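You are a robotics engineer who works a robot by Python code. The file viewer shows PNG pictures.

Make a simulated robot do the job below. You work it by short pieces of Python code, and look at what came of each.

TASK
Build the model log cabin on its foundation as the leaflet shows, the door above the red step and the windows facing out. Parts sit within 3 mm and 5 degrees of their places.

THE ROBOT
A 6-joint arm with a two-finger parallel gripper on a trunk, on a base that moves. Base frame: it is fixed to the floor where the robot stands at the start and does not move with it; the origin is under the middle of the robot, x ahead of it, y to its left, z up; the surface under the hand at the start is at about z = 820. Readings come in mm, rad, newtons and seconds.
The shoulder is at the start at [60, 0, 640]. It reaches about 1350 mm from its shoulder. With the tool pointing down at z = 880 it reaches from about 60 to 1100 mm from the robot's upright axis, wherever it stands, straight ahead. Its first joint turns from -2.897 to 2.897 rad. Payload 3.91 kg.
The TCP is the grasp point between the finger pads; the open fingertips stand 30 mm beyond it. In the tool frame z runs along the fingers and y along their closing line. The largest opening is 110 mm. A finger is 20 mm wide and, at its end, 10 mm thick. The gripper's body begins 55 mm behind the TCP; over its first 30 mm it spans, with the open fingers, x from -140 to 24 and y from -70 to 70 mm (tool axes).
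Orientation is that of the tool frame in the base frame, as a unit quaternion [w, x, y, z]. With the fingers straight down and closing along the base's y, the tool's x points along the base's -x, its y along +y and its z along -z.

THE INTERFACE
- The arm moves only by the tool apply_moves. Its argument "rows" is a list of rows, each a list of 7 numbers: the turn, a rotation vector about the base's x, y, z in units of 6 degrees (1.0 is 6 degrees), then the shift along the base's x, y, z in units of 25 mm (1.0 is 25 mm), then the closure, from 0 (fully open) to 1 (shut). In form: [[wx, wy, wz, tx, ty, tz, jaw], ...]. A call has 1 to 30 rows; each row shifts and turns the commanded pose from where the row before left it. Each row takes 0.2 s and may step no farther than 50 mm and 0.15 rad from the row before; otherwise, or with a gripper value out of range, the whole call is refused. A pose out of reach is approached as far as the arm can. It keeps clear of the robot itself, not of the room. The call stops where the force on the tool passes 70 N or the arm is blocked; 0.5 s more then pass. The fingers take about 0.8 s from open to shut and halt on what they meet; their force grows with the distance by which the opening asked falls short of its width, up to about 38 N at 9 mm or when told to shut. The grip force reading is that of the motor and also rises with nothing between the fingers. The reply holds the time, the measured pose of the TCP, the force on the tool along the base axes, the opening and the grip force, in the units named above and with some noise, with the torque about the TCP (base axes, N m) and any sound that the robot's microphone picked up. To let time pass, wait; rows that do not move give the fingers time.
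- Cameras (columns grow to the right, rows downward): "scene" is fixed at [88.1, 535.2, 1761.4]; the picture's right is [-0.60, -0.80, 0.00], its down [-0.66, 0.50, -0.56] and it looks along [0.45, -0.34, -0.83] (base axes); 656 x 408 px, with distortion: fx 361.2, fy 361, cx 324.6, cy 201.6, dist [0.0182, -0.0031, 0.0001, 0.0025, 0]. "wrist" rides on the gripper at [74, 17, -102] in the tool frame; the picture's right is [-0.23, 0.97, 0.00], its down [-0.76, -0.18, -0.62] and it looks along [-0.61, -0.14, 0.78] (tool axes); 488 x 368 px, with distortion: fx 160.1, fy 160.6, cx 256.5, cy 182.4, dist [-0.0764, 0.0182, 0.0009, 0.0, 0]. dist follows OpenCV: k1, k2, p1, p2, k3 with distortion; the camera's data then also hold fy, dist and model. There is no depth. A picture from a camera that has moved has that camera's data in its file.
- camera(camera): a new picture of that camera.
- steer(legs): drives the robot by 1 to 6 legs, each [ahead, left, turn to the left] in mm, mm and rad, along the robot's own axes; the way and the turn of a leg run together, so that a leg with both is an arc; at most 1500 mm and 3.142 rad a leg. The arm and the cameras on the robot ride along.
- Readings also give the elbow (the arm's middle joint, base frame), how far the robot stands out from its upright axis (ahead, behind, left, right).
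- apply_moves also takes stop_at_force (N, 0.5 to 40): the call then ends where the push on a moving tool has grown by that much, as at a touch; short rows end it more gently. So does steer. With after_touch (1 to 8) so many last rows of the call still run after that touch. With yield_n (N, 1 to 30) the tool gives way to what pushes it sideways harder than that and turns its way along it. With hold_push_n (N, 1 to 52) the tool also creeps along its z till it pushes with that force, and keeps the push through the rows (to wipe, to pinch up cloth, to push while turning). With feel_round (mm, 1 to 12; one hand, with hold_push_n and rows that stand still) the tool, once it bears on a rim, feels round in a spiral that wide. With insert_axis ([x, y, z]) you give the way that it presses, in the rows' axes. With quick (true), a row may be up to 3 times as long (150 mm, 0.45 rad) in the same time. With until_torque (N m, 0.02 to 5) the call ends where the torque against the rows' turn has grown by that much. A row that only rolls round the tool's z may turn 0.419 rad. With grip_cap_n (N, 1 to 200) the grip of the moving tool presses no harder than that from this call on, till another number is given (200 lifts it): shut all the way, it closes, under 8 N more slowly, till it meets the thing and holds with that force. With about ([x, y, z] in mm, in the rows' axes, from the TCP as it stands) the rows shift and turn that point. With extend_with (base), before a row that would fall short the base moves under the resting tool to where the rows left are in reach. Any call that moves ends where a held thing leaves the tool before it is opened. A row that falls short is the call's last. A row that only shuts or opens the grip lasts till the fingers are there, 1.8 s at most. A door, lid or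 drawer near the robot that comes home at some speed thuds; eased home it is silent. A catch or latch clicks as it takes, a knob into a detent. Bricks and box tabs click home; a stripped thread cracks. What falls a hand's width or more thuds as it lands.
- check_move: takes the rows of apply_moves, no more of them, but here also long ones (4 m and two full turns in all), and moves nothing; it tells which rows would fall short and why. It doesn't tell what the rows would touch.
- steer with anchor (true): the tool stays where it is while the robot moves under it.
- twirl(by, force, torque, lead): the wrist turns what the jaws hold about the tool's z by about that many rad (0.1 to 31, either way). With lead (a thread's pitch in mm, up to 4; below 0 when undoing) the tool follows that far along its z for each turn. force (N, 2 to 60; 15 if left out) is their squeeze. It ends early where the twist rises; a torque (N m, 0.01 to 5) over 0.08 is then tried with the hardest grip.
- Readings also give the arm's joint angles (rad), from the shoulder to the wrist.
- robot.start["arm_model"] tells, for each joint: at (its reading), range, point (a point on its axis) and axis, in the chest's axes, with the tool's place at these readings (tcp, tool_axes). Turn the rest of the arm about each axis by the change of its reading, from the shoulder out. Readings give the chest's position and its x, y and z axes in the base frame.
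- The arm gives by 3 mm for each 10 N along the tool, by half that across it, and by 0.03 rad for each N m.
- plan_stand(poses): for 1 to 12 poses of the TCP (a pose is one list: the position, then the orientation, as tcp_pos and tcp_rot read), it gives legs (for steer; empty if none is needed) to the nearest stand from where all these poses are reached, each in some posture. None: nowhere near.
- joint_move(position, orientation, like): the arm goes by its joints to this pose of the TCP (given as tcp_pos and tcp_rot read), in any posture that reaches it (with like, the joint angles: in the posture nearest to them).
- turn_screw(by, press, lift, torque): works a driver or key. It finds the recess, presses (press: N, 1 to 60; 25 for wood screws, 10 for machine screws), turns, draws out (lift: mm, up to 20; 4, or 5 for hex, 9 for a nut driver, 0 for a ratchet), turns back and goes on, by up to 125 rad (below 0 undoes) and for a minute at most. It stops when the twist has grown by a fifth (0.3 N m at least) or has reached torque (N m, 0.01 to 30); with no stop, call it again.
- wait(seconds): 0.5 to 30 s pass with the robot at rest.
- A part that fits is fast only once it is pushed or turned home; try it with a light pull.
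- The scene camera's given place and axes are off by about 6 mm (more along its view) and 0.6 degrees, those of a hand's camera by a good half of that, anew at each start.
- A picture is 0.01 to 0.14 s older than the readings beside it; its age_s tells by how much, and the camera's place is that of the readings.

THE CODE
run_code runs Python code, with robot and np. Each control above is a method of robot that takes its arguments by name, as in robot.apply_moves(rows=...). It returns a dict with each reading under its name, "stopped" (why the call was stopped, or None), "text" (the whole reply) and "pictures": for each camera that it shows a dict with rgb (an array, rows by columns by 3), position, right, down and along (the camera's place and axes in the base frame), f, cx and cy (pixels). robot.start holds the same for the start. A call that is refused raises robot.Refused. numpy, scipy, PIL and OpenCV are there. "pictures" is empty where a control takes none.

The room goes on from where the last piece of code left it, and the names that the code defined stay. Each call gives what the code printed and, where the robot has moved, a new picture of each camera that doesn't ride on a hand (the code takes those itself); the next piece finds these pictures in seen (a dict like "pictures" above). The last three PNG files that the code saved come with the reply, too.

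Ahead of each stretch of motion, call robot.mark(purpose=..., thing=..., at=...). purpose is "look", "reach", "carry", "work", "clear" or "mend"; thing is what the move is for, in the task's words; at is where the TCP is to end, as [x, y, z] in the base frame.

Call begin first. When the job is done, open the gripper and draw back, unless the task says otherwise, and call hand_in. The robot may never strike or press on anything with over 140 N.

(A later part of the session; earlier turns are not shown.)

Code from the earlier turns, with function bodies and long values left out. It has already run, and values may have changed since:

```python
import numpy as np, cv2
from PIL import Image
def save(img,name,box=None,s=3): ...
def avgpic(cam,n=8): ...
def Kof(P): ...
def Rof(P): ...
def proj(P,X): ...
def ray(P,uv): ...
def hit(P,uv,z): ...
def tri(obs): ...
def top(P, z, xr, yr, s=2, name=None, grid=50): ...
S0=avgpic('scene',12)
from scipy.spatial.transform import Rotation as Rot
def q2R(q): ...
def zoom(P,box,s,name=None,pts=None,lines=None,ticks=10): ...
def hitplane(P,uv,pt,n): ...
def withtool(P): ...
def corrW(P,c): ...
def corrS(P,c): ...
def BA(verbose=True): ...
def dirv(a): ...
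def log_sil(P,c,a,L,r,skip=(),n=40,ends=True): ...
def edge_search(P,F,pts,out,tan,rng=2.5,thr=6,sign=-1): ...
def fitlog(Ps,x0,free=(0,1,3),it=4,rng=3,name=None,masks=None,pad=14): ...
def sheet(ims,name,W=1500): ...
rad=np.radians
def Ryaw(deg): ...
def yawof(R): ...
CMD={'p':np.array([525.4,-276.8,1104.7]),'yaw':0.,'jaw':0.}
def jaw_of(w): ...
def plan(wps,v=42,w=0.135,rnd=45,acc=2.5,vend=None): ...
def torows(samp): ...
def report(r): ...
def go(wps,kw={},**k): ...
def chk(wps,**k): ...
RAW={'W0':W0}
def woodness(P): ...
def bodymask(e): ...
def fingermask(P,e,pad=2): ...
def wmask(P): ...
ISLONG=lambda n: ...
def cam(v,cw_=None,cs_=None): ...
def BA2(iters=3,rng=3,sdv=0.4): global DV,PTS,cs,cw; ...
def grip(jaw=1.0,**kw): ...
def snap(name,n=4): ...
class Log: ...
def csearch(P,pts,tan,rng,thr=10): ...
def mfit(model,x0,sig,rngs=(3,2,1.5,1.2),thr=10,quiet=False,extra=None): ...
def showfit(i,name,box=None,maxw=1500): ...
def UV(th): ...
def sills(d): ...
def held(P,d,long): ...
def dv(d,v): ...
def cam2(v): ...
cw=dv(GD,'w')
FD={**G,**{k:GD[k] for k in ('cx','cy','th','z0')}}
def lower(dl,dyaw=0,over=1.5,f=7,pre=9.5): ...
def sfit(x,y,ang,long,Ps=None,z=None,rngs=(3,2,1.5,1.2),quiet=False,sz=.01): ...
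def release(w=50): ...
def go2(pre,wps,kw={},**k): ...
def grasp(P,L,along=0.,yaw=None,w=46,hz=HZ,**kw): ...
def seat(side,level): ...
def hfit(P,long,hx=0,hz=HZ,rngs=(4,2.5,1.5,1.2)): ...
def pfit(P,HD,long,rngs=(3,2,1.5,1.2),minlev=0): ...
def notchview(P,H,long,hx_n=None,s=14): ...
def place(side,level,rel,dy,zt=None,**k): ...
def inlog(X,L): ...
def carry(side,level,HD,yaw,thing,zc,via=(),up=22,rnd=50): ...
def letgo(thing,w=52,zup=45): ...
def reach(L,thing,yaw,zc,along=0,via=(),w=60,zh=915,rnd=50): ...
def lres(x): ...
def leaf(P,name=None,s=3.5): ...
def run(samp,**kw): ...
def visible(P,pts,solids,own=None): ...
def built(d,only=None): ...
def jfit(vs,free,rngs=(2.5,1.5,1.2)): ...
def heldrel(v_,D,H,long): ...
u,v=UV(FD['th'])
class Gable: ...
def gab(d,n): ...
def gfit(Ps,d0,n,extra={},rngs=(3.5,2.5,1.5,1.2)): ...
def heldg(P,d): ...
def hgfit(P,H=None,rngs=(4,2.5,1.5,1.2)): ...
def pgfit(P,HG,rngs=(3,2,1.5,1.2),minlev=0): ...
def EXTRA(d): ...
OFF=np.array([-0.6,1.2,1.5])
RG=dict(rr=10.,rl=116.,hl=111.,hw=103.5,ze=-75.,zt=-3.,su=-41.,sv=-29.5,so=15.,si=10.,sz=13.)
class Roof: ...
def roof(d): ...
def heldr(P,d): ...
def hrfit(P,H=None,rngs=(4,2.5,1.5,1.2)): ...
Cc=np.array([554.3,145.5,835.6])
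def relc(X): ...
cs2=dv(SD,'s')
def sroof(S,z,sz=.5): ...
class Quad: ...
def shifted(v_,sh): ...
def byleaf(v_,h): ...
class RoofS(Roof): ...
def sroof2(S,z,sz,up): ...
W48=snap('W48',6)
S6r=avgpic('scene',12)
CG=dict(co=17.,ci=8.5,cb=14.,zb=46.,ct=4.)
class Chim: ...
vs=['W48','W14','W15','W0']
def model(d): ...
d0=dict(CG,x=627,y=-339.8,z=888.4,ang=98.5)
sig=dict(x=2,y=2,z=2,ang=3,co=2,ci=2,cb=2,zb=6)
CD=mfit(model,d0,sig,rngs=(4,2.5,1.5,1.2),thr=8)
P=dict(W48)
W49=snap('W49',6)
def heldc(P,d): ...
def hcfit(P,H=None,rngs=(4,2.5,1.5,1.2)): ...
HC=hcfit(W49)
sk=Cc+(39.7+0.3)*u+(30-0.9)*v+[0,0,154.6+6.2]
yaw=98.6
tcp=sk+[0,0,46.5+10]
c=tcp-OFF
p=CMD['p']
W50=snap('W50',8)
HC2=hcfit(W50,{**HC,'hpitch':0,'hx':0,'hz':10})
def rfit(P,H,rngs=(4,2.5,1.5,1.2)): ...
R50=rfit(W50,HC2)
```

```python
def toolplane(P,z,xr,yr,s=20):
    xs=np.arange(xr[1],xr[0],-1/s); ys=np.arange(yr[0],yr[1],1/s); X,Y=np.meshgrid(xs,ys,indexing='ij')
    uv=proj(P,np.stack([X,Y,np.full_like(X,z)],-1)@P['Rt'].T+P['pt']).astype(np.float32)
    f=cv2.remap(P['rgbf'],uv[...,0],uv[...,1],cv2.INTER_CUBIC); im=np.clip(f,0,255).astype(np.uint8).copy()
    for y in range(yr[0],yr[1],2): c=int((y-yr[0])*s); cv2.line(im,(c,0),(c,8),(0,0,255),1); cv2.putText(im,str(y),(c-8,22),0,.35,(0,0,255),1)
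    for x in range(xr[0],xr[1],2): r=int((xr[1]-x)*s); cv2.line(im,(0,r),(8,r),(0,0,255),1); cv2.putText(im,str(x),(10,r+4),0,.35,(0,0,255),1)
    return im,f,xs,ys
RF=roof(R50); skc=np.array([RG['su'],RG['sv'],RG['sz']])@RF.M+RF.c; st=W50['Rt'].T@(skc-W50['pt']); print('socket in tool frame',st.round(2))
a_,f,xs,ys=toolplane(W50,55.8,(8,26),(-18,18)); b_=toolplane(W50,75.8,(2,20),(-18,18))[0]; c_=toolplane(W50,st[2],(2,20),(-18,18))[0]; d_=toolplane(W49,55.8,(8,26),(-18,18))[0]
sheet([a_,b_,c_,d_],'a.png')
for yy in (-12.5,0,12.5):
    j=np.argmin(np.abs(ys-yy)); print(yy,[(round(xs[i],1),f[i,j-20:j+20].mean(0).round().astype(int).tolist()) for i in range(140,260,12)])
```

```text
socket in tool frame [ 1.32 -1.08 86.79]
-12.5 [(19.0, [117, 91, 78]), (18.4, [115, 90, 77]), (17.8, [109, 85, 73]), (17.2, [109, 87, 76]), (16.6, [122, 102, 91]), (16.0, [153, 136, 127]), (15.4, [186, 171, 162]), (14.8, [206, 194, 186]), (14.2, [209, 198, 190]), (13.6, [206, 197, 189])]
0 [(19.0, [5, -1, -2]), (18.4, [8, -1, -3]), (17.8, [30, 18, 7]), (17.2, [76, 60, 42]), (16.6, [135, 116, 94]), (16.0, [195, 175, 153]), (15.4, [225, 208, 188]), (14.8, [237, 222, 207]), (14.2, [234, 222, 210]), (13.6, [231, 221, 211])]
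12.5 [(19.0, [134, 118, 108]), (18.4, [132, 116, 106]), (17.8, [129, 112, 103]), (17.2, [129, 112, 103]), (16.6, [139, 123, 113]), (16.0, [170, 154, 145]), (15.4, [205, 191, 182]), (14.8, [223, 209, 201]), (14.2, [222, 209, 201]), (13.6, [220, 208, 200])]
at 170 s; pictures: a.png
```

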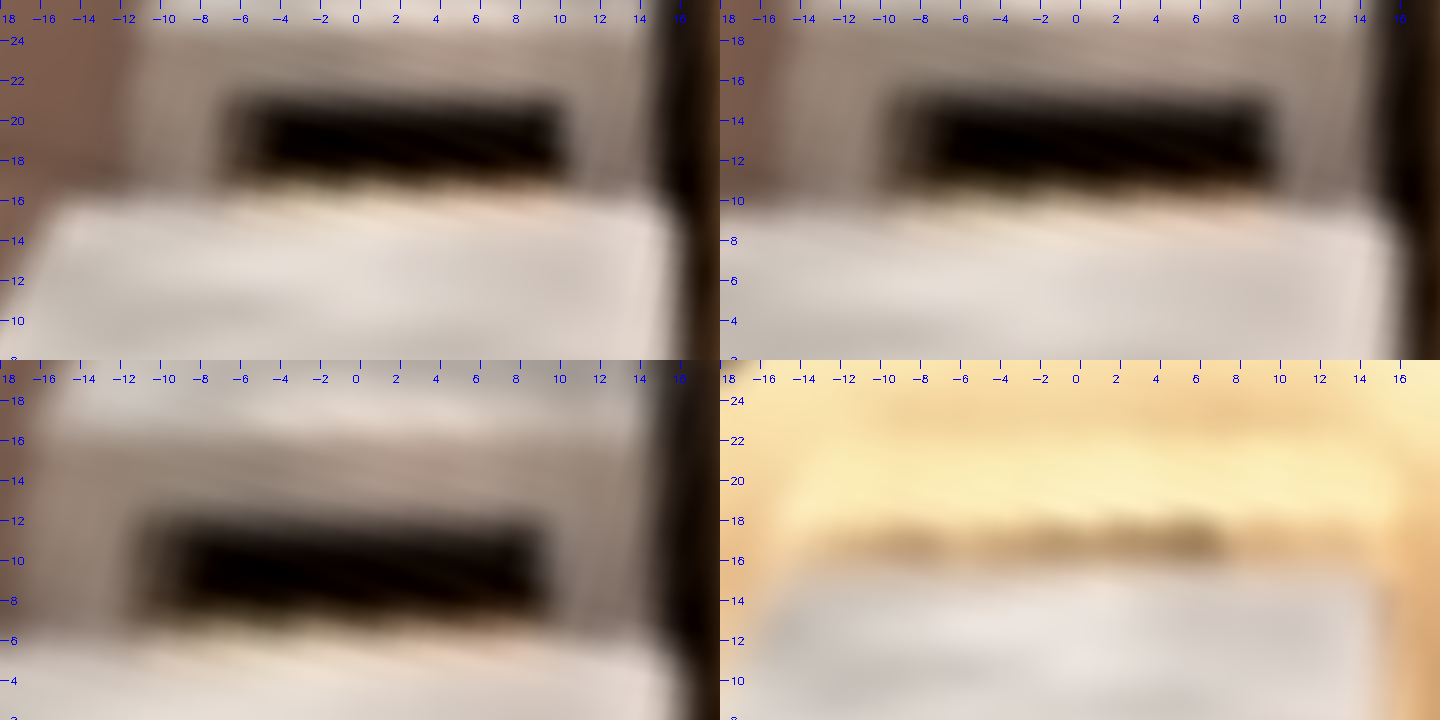

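```python
HC3=dict(hx=.5,hy=0.05,hz=9.3,hyaw=0,hpitch=.35,hroll=-.1)
dl=W50['Rt']@np.array([0.45,-1.0,0]); dl[2]=-8
p=CMD['p']; y=CMD['yaw']
run([np.r_[p+dl*[.7,.7,.4],y,1],np.r_[p+dl*[1,1,.8],y,1],np.r_[p+dl,y,1]])
W51=snap('W51',8); R51=rfit(W51,HC3); RF=roof(R51); skc=np.array([RG['su'],RG['sv'],RG['sz']])@RF.M+RF.c; st=W51['Rt'].T@(skc-W51['pt']); print('socket in tool frame',st.round(2),'yaw diff',R51['Ra']-yawof(W51['Rt']))
sheet([toolplane(W51,st[2],(2,22),(-18,18))[0],zoom(W51,(215,100,295,160),9)],'a.png')
```

```text
t 170.7 tcp [589.5, 110.2, 1075.8] yaw 98.67 tilt [ 0.09 -0.07] F [0.1, -0.2, -0.2] T [0.01, 0.03, 0.0] w 35.0 22.7 stop None j7 -1.518
    ["joints allow a turn about the tool's z of: [4.538, -1.396]"]
W51 pt [ 588.9  109.3 1076.1] pt-cmd [-1.7  0.7 -0.3] cam-tcp [-1.3 -1.8  1.1] yaw 98.71
Rx=552.65(0.17)  Ry=143.94(0.10)  Rz=991.96(0.40)  Ra=98.58(0.11)
  n/med [(101, 0.44)]
socket in tool frame [ 0.04  0.54 77.91] yaw diff -0.13058453066663844
at 171 s; pictures: scene, a.png
```

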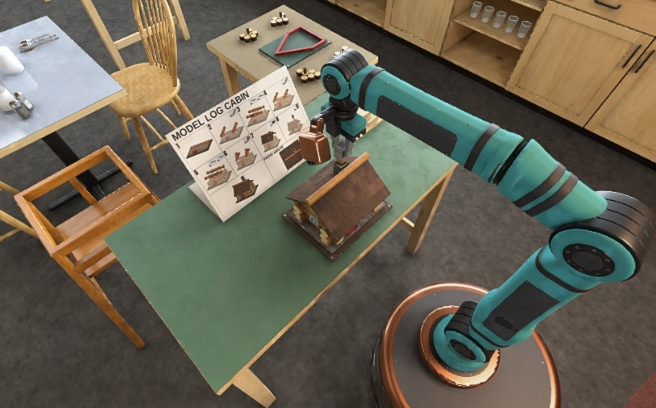

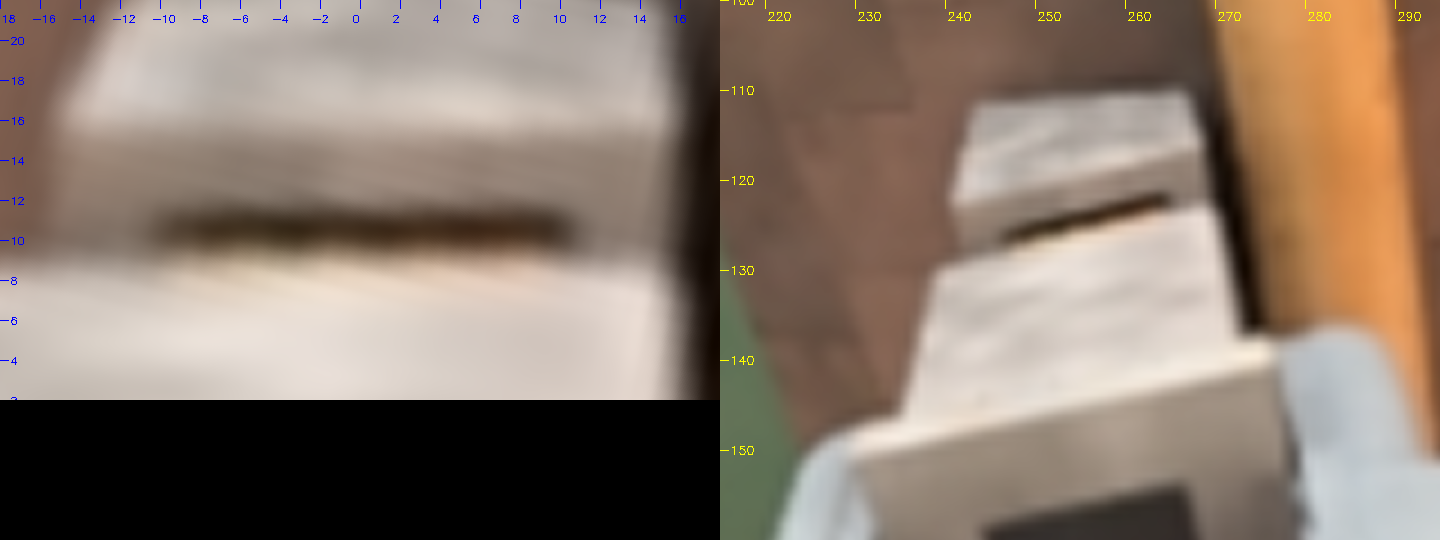

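```python
dl=W51['Rt']@np.array([-0.2,0.15,0]); dl[2]=0
p=CMD['p']+dl; y=CMD['yaw']
run([np.r_[p-[0,0,z],y,1] for z in (1.5,3,5,8,11,14,17,19,21,22.5,24)],stop_at_force=5)
W52=snap('W52',8); R52=rfit(W52,HC3); RF=roof(R52); skc=np.array([RG['su'],RG['sv'],RG['sz']])@RF.M+RF.c; st=W52['Rt'].T@(skc-W52['pt']); print('socket in tool frame',st.round(2),'(body bottom at 55.8)')
showfit(0,'a.png',(100,0,400,215)); S7r=avgpic('scene',8); zoom(corrS(S7r,cs2),(300,110,400,210),9,'b.png')
```

```text
t 173.2 tcp [590.3, 110.1, 1052.5] yaw 98.67 tilt [-0.1   0.24] F [-1.3, 1.5, 1.2] T [0.06, 0.01, -0.02] w 35.0 21.8 stop None j7 -1.52
    ["joints allow a turn about the tool's z of: [4.538, -1.396]"]
W52 pt [ 590.2  109.5 1052.8] pt-cmd [-0.2  0.7  0.4] cam-tcp [-0.3 -1.2  1. ] yaw 98.73
Rx=553.71(0.16)  Ry=144.42(0.11)  Rz=990.34(0.35)  Ra=98.57(0.09)
  n/med [(77, 0.25)]
socket in tool frame [-0.06  0.76 56.21] (body bottom at 55.8)
at 173 s; pictures: scene, a.png, b.png
```

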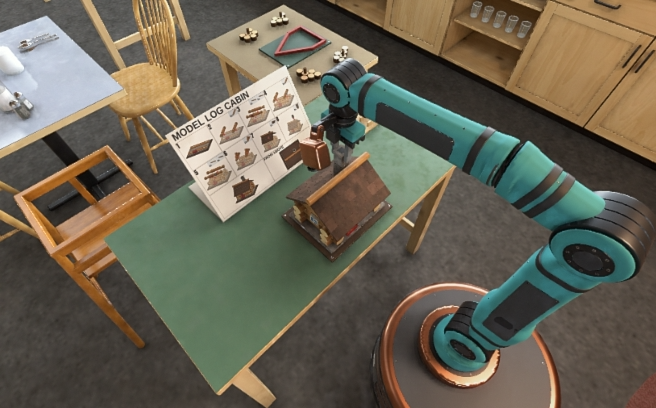

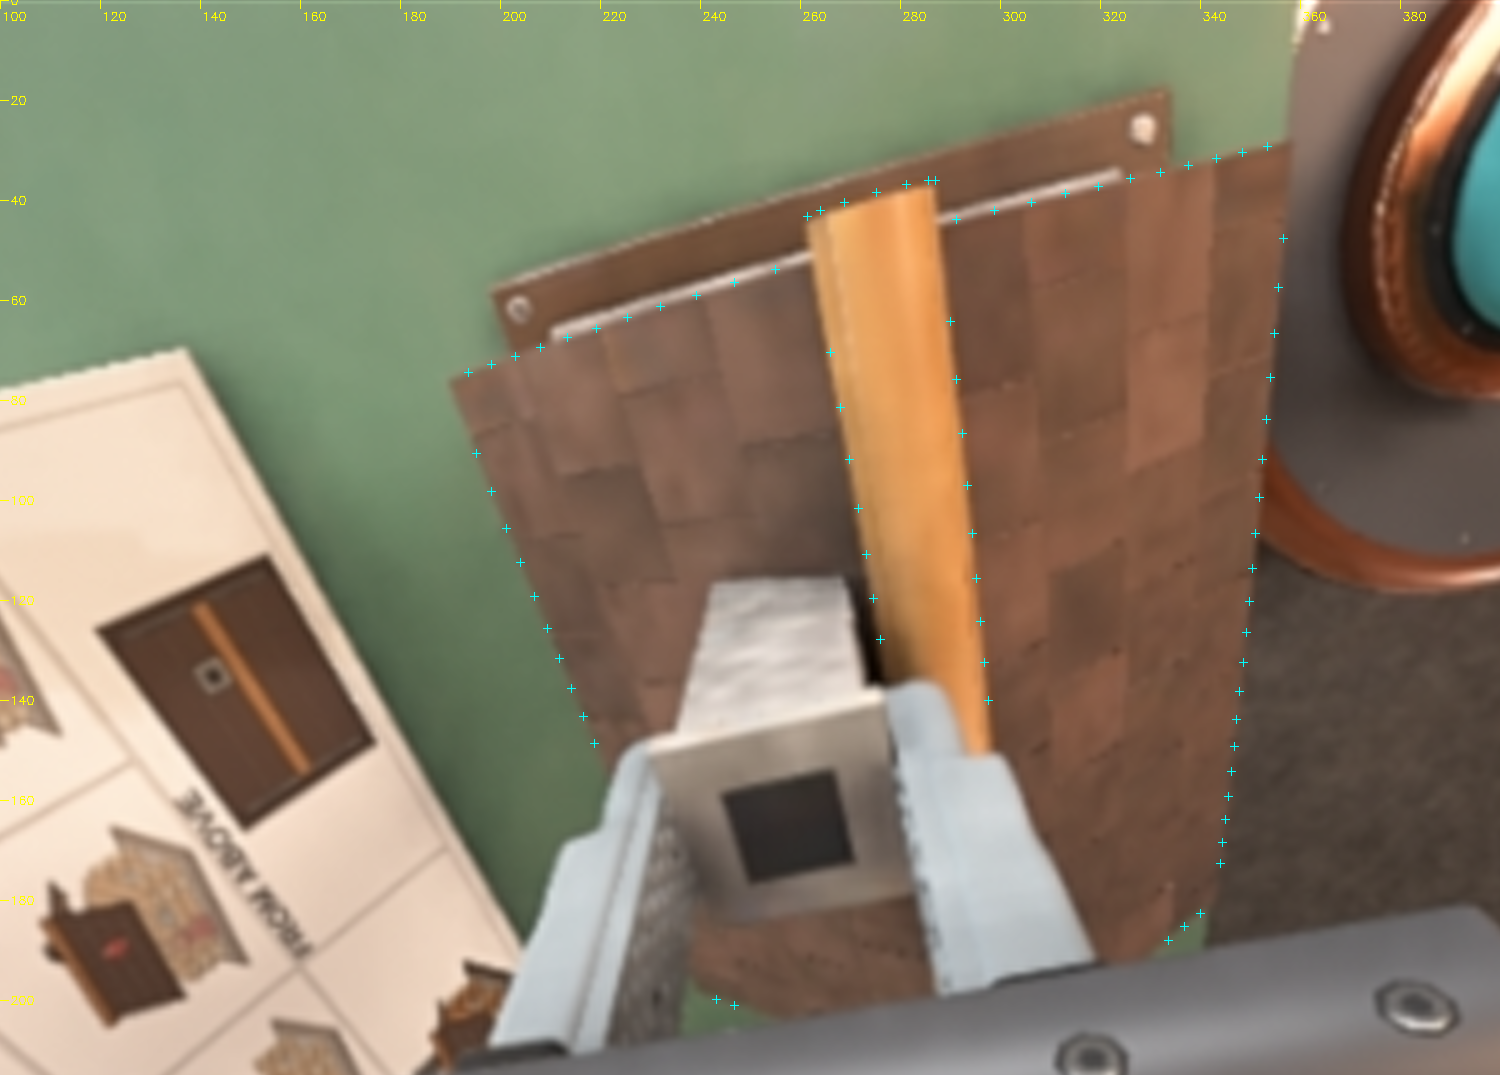

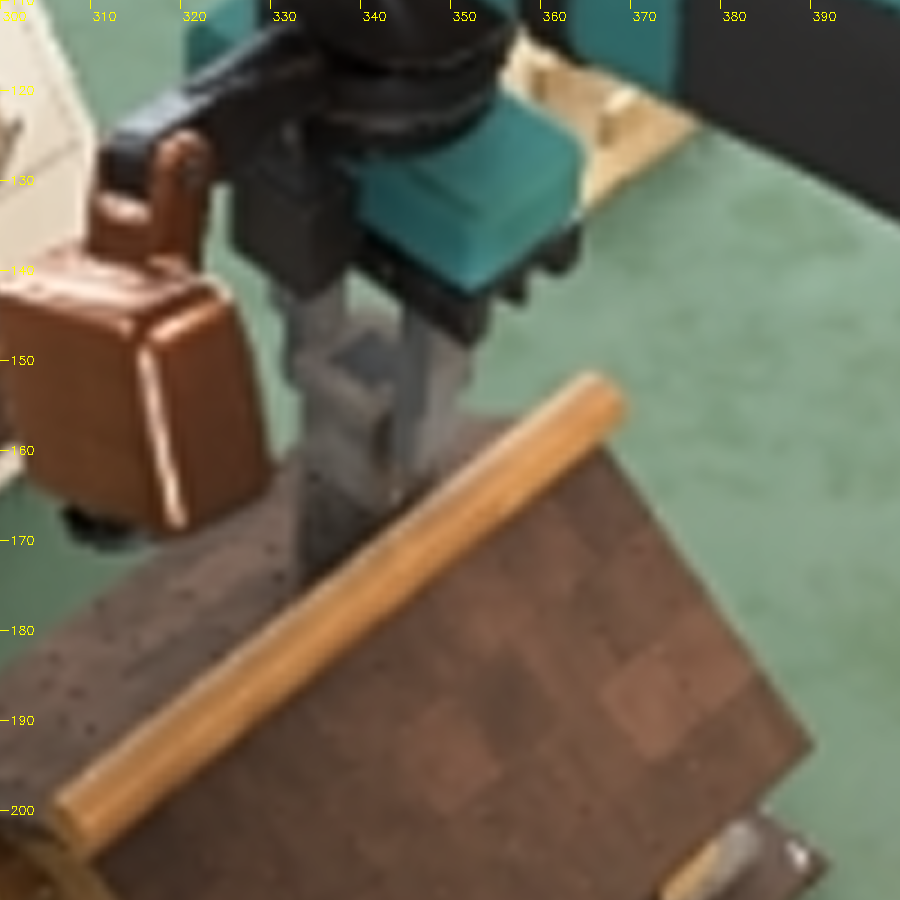

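```python
p=CMD['p']; robot.mark(purpose='clear',thing='chimney',at=[585,-70,1125])
run(release(60))
go([[p[0],p[1],1125,None,jaw_of(70)],[585,-70,1125,None,0]],rnd=30)
W53=snap('W53',8); S8r=avgpic('scene',12)
zoom(W53,(170,90,400,215),6.5,'a.png'); zoom(corrS(S8r,cs2),(270,130,410,270),9,'b.png')
a_=np.abs(S8r['rgbf']-S0['rgbf']).max(-1); Image.fromarray(np.vstack([S8r['rgb'],np.repeat(np.clip(a_*3,0,255).astype(np.uint8)[...,None],3,-1)])).resize((1312,1632)).save('c.png')
```

```text
t 173.8 tcp [590.0, 110.1, 1052.2] yaw 98.67 tilt [-0.17  0.15] F [0.6, -0.2, 0.1] T [0.01, -0.03, 0.02] w 59.9 0.0 stop None j7 -1.52
    ['mean force: [-0.51, 0.47, 0.66]', "joints allow a turn about the tool's z of: [4.538, -1.396]"]
t 176.7 tcp [584.6, -68.1, 1126.2] yaw 98.76 tilt [-0.1   0.24] F [0.7, 0.2, 0.3] T [-0.03, -0.01, -0.01] w 107.5 0.1 stop None j7 -1.854
    ["joints allow a turn about the tool's z of: [4.712, -1.047]"]
W53 pt [ 584.6  -67.7 1126.4] pt-cmd [-0.4  2.3  1.4] cam-tcp [-0.1  0.9  0.9] yaw 98.88
at 177 s; pictures: scene, a.png, b.png, c.png
```

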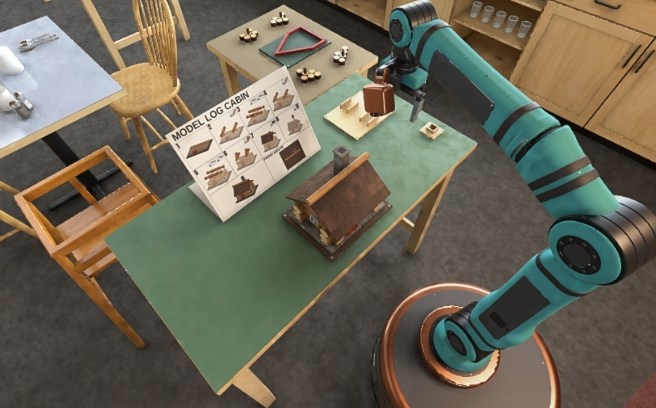

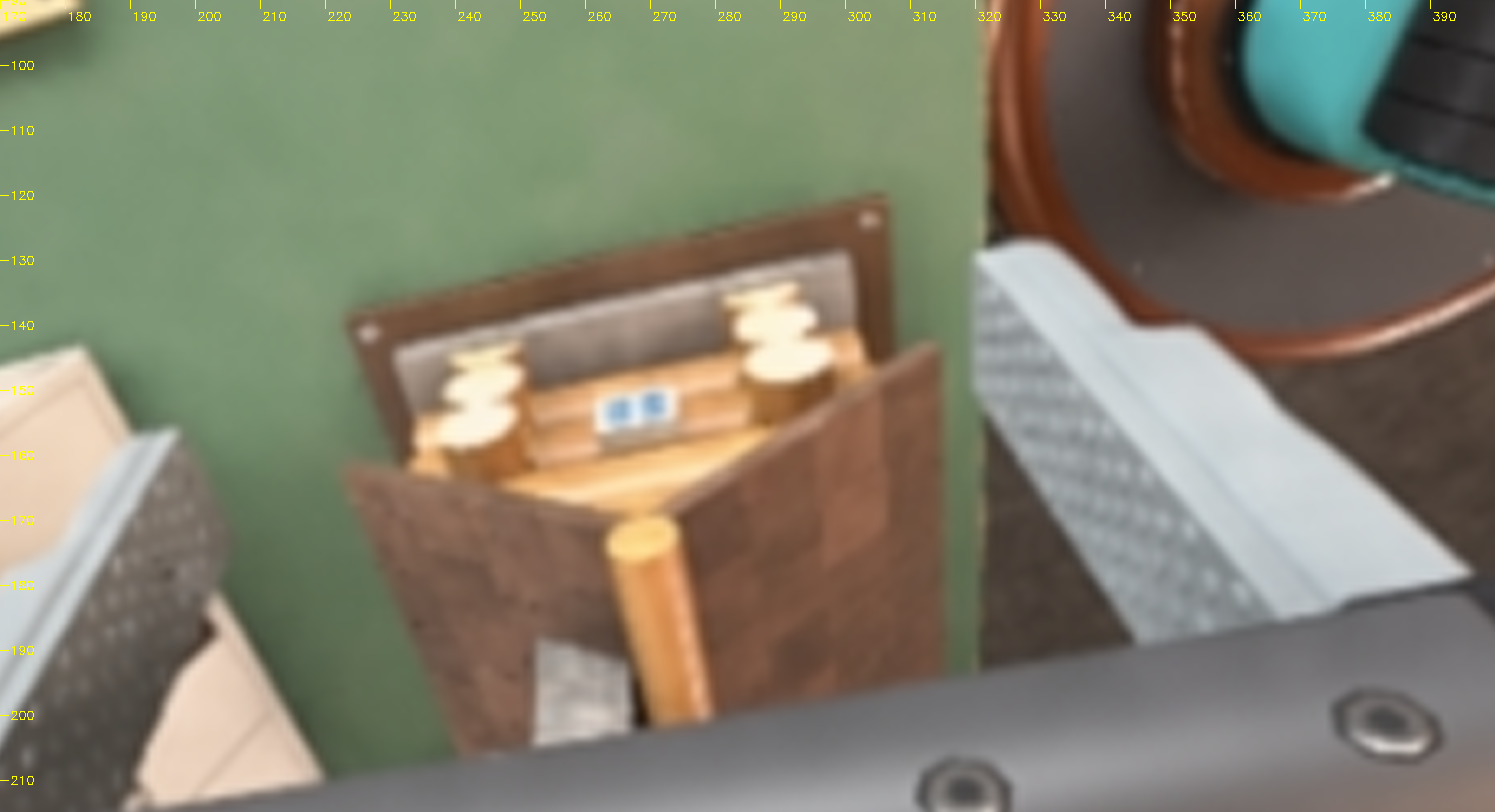

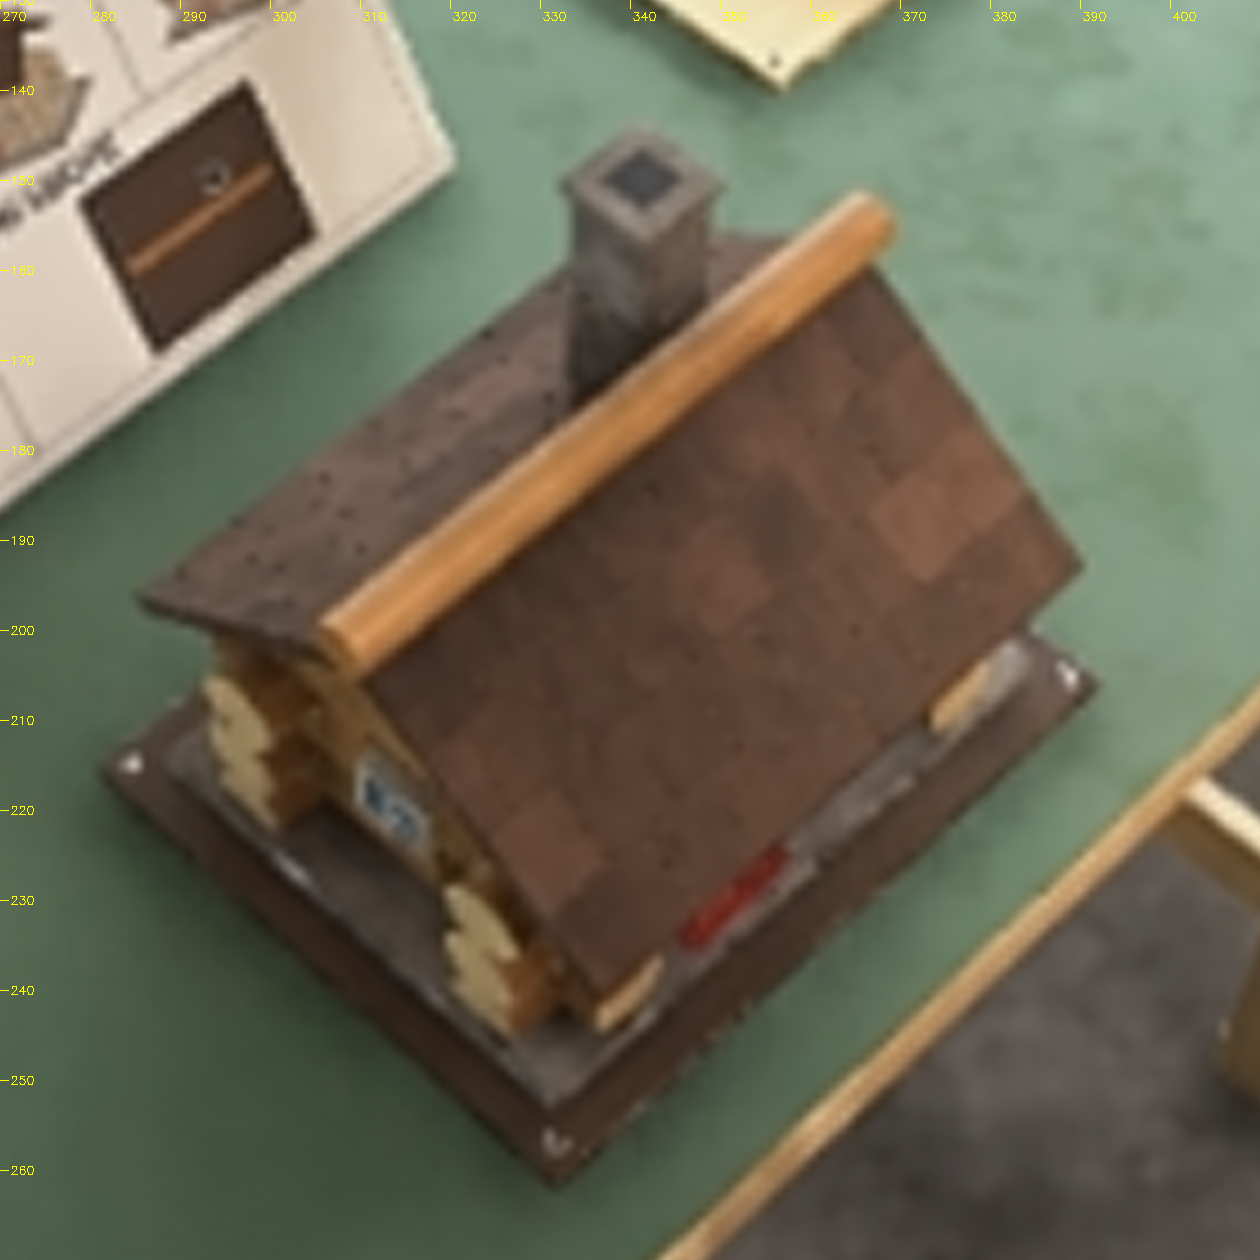

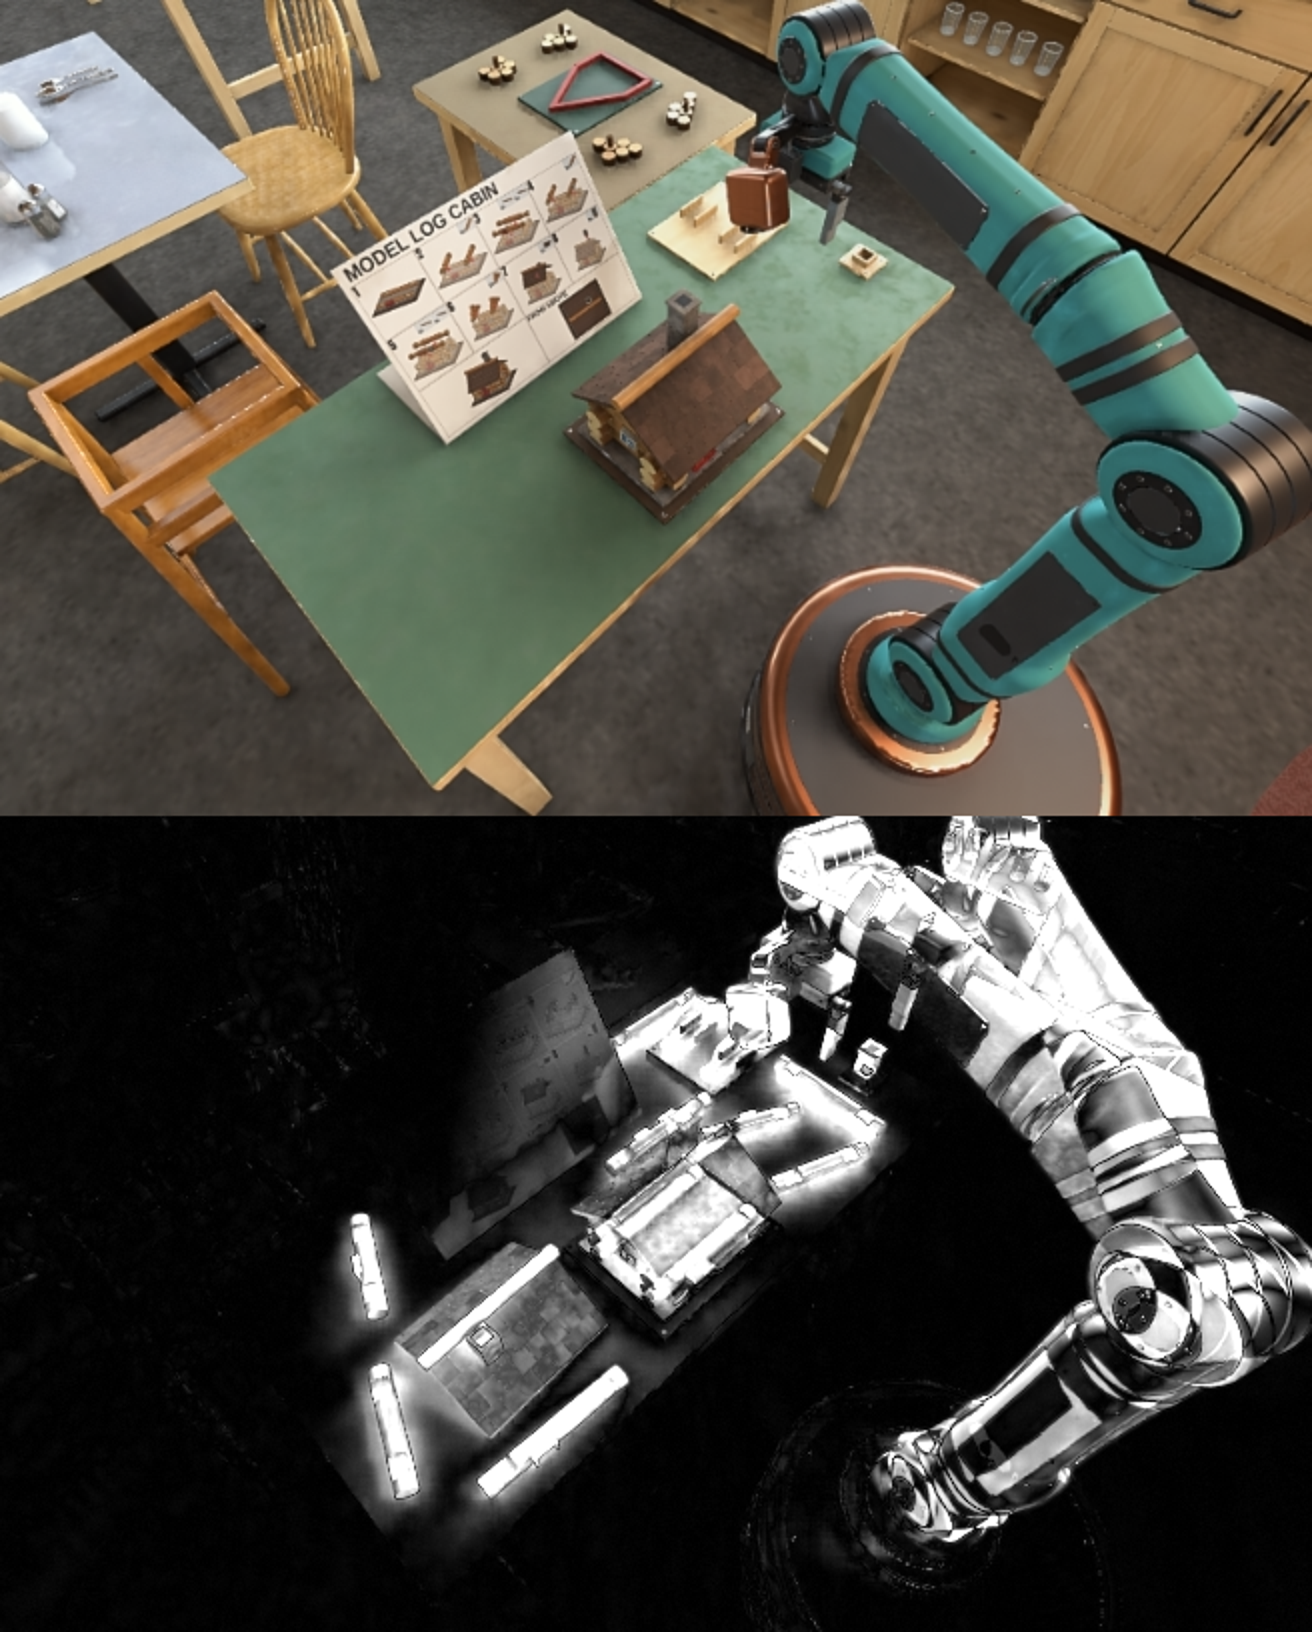

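```python
# screws in the cabin frame, from views in which the sills were fitted
FRs=relc(hit(cam2('W5'),(157.6,26.8),826)[0]+Cc-[555.21,145.67,835.46]); print('front right screw',FRs)
sc4=hit(corrS(S0,cs2),[(388.6,204.8),(341.6,169.5),(284.8,214.7),(331.7,257.2)],826); print([relc(x).tolist() for x in sc4])
for v_,px in {'W50':[(320.8,28.0),(207.3,60.6)],'W52':[(328.5,25.7),(203.7,61.7)],'W53':[(303.6,123.7),(226.7,141.1)]}.items():
    P=cam2(v_); X=hit(P,px,826); q=np.array([relc(x) for x in X])
    D=mfit(lambda d:[(P,[roof(d)],[] if v_=='W53' else [heldc(P,HC3)])],dict(Rx=553.7,Ry=144.3,Rz=990.4,Ra=98.6),dict(Rx=2,Ry=2,Rz=.7,Ra=.7),rngs=(2.5,1.5,1.2),thr=8,quiet=True)
    r_=relc(np.array([D['Rx'],D['Ry'],D['Rz']])); print(v_,'screws',q[:,:2].tolist(),'roof',r_,'roof from screws u,v',(r_[:2]-q[:,:2].mean(0)+[126,0]).round(1),'yaw',round(D['Ra']-90-FD['th'],2))
P=corrS(S8r,cs2); D=mfit(lambda d:[(P,[Chim([d['x'],d['y'],d['z']],rad(d['ang']))],[roof(R52)])],dict(x=589.5,y=109.8,z=1042.5,ang=98.6),dict(x=2,y=2,z=.3,ang=3),rngs=(2,1.5,1.2),thr=6,quiet=True)
print('chimney top',relc(np.array([D['x'],D['y'],D['z']])),round(D['ang']-90-FD['th'],1))
```

```text
front right screw [ 126.28 -100.79   -9.46]
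[[127.73, -100.02, -9.6], [127.06, 101.19, -9.6], [-124.9, 100.35, -9.6], [-124.67, -101.07, -9.6]]
W50 screws [[128.26, -100.9], [127.59, 101.15]] roof [  1.22  -0.78 154.77] roof from screws u,v [-0.7 -0.9] yaw 0.42
W52 screws [[126.94, -101.03], [126.54, 101.42]] roof [  0.96  -0.72 154.78] roof from screws u,v [ 0.2 -0.9] yaw 0.25
W53 screws [[129.64, -99.86], [127.98, 101.71]] roof [  1.72   0.2  154.47] roof from screws u,v [-1.1 -0.7] yaw 0.17
chimney top [ 40.64  29.51 206.9 ] 0.7
at 177 s; pictures: none, as the robot has not moved
```

Request:
hand_in()

```text
Handed in.
```

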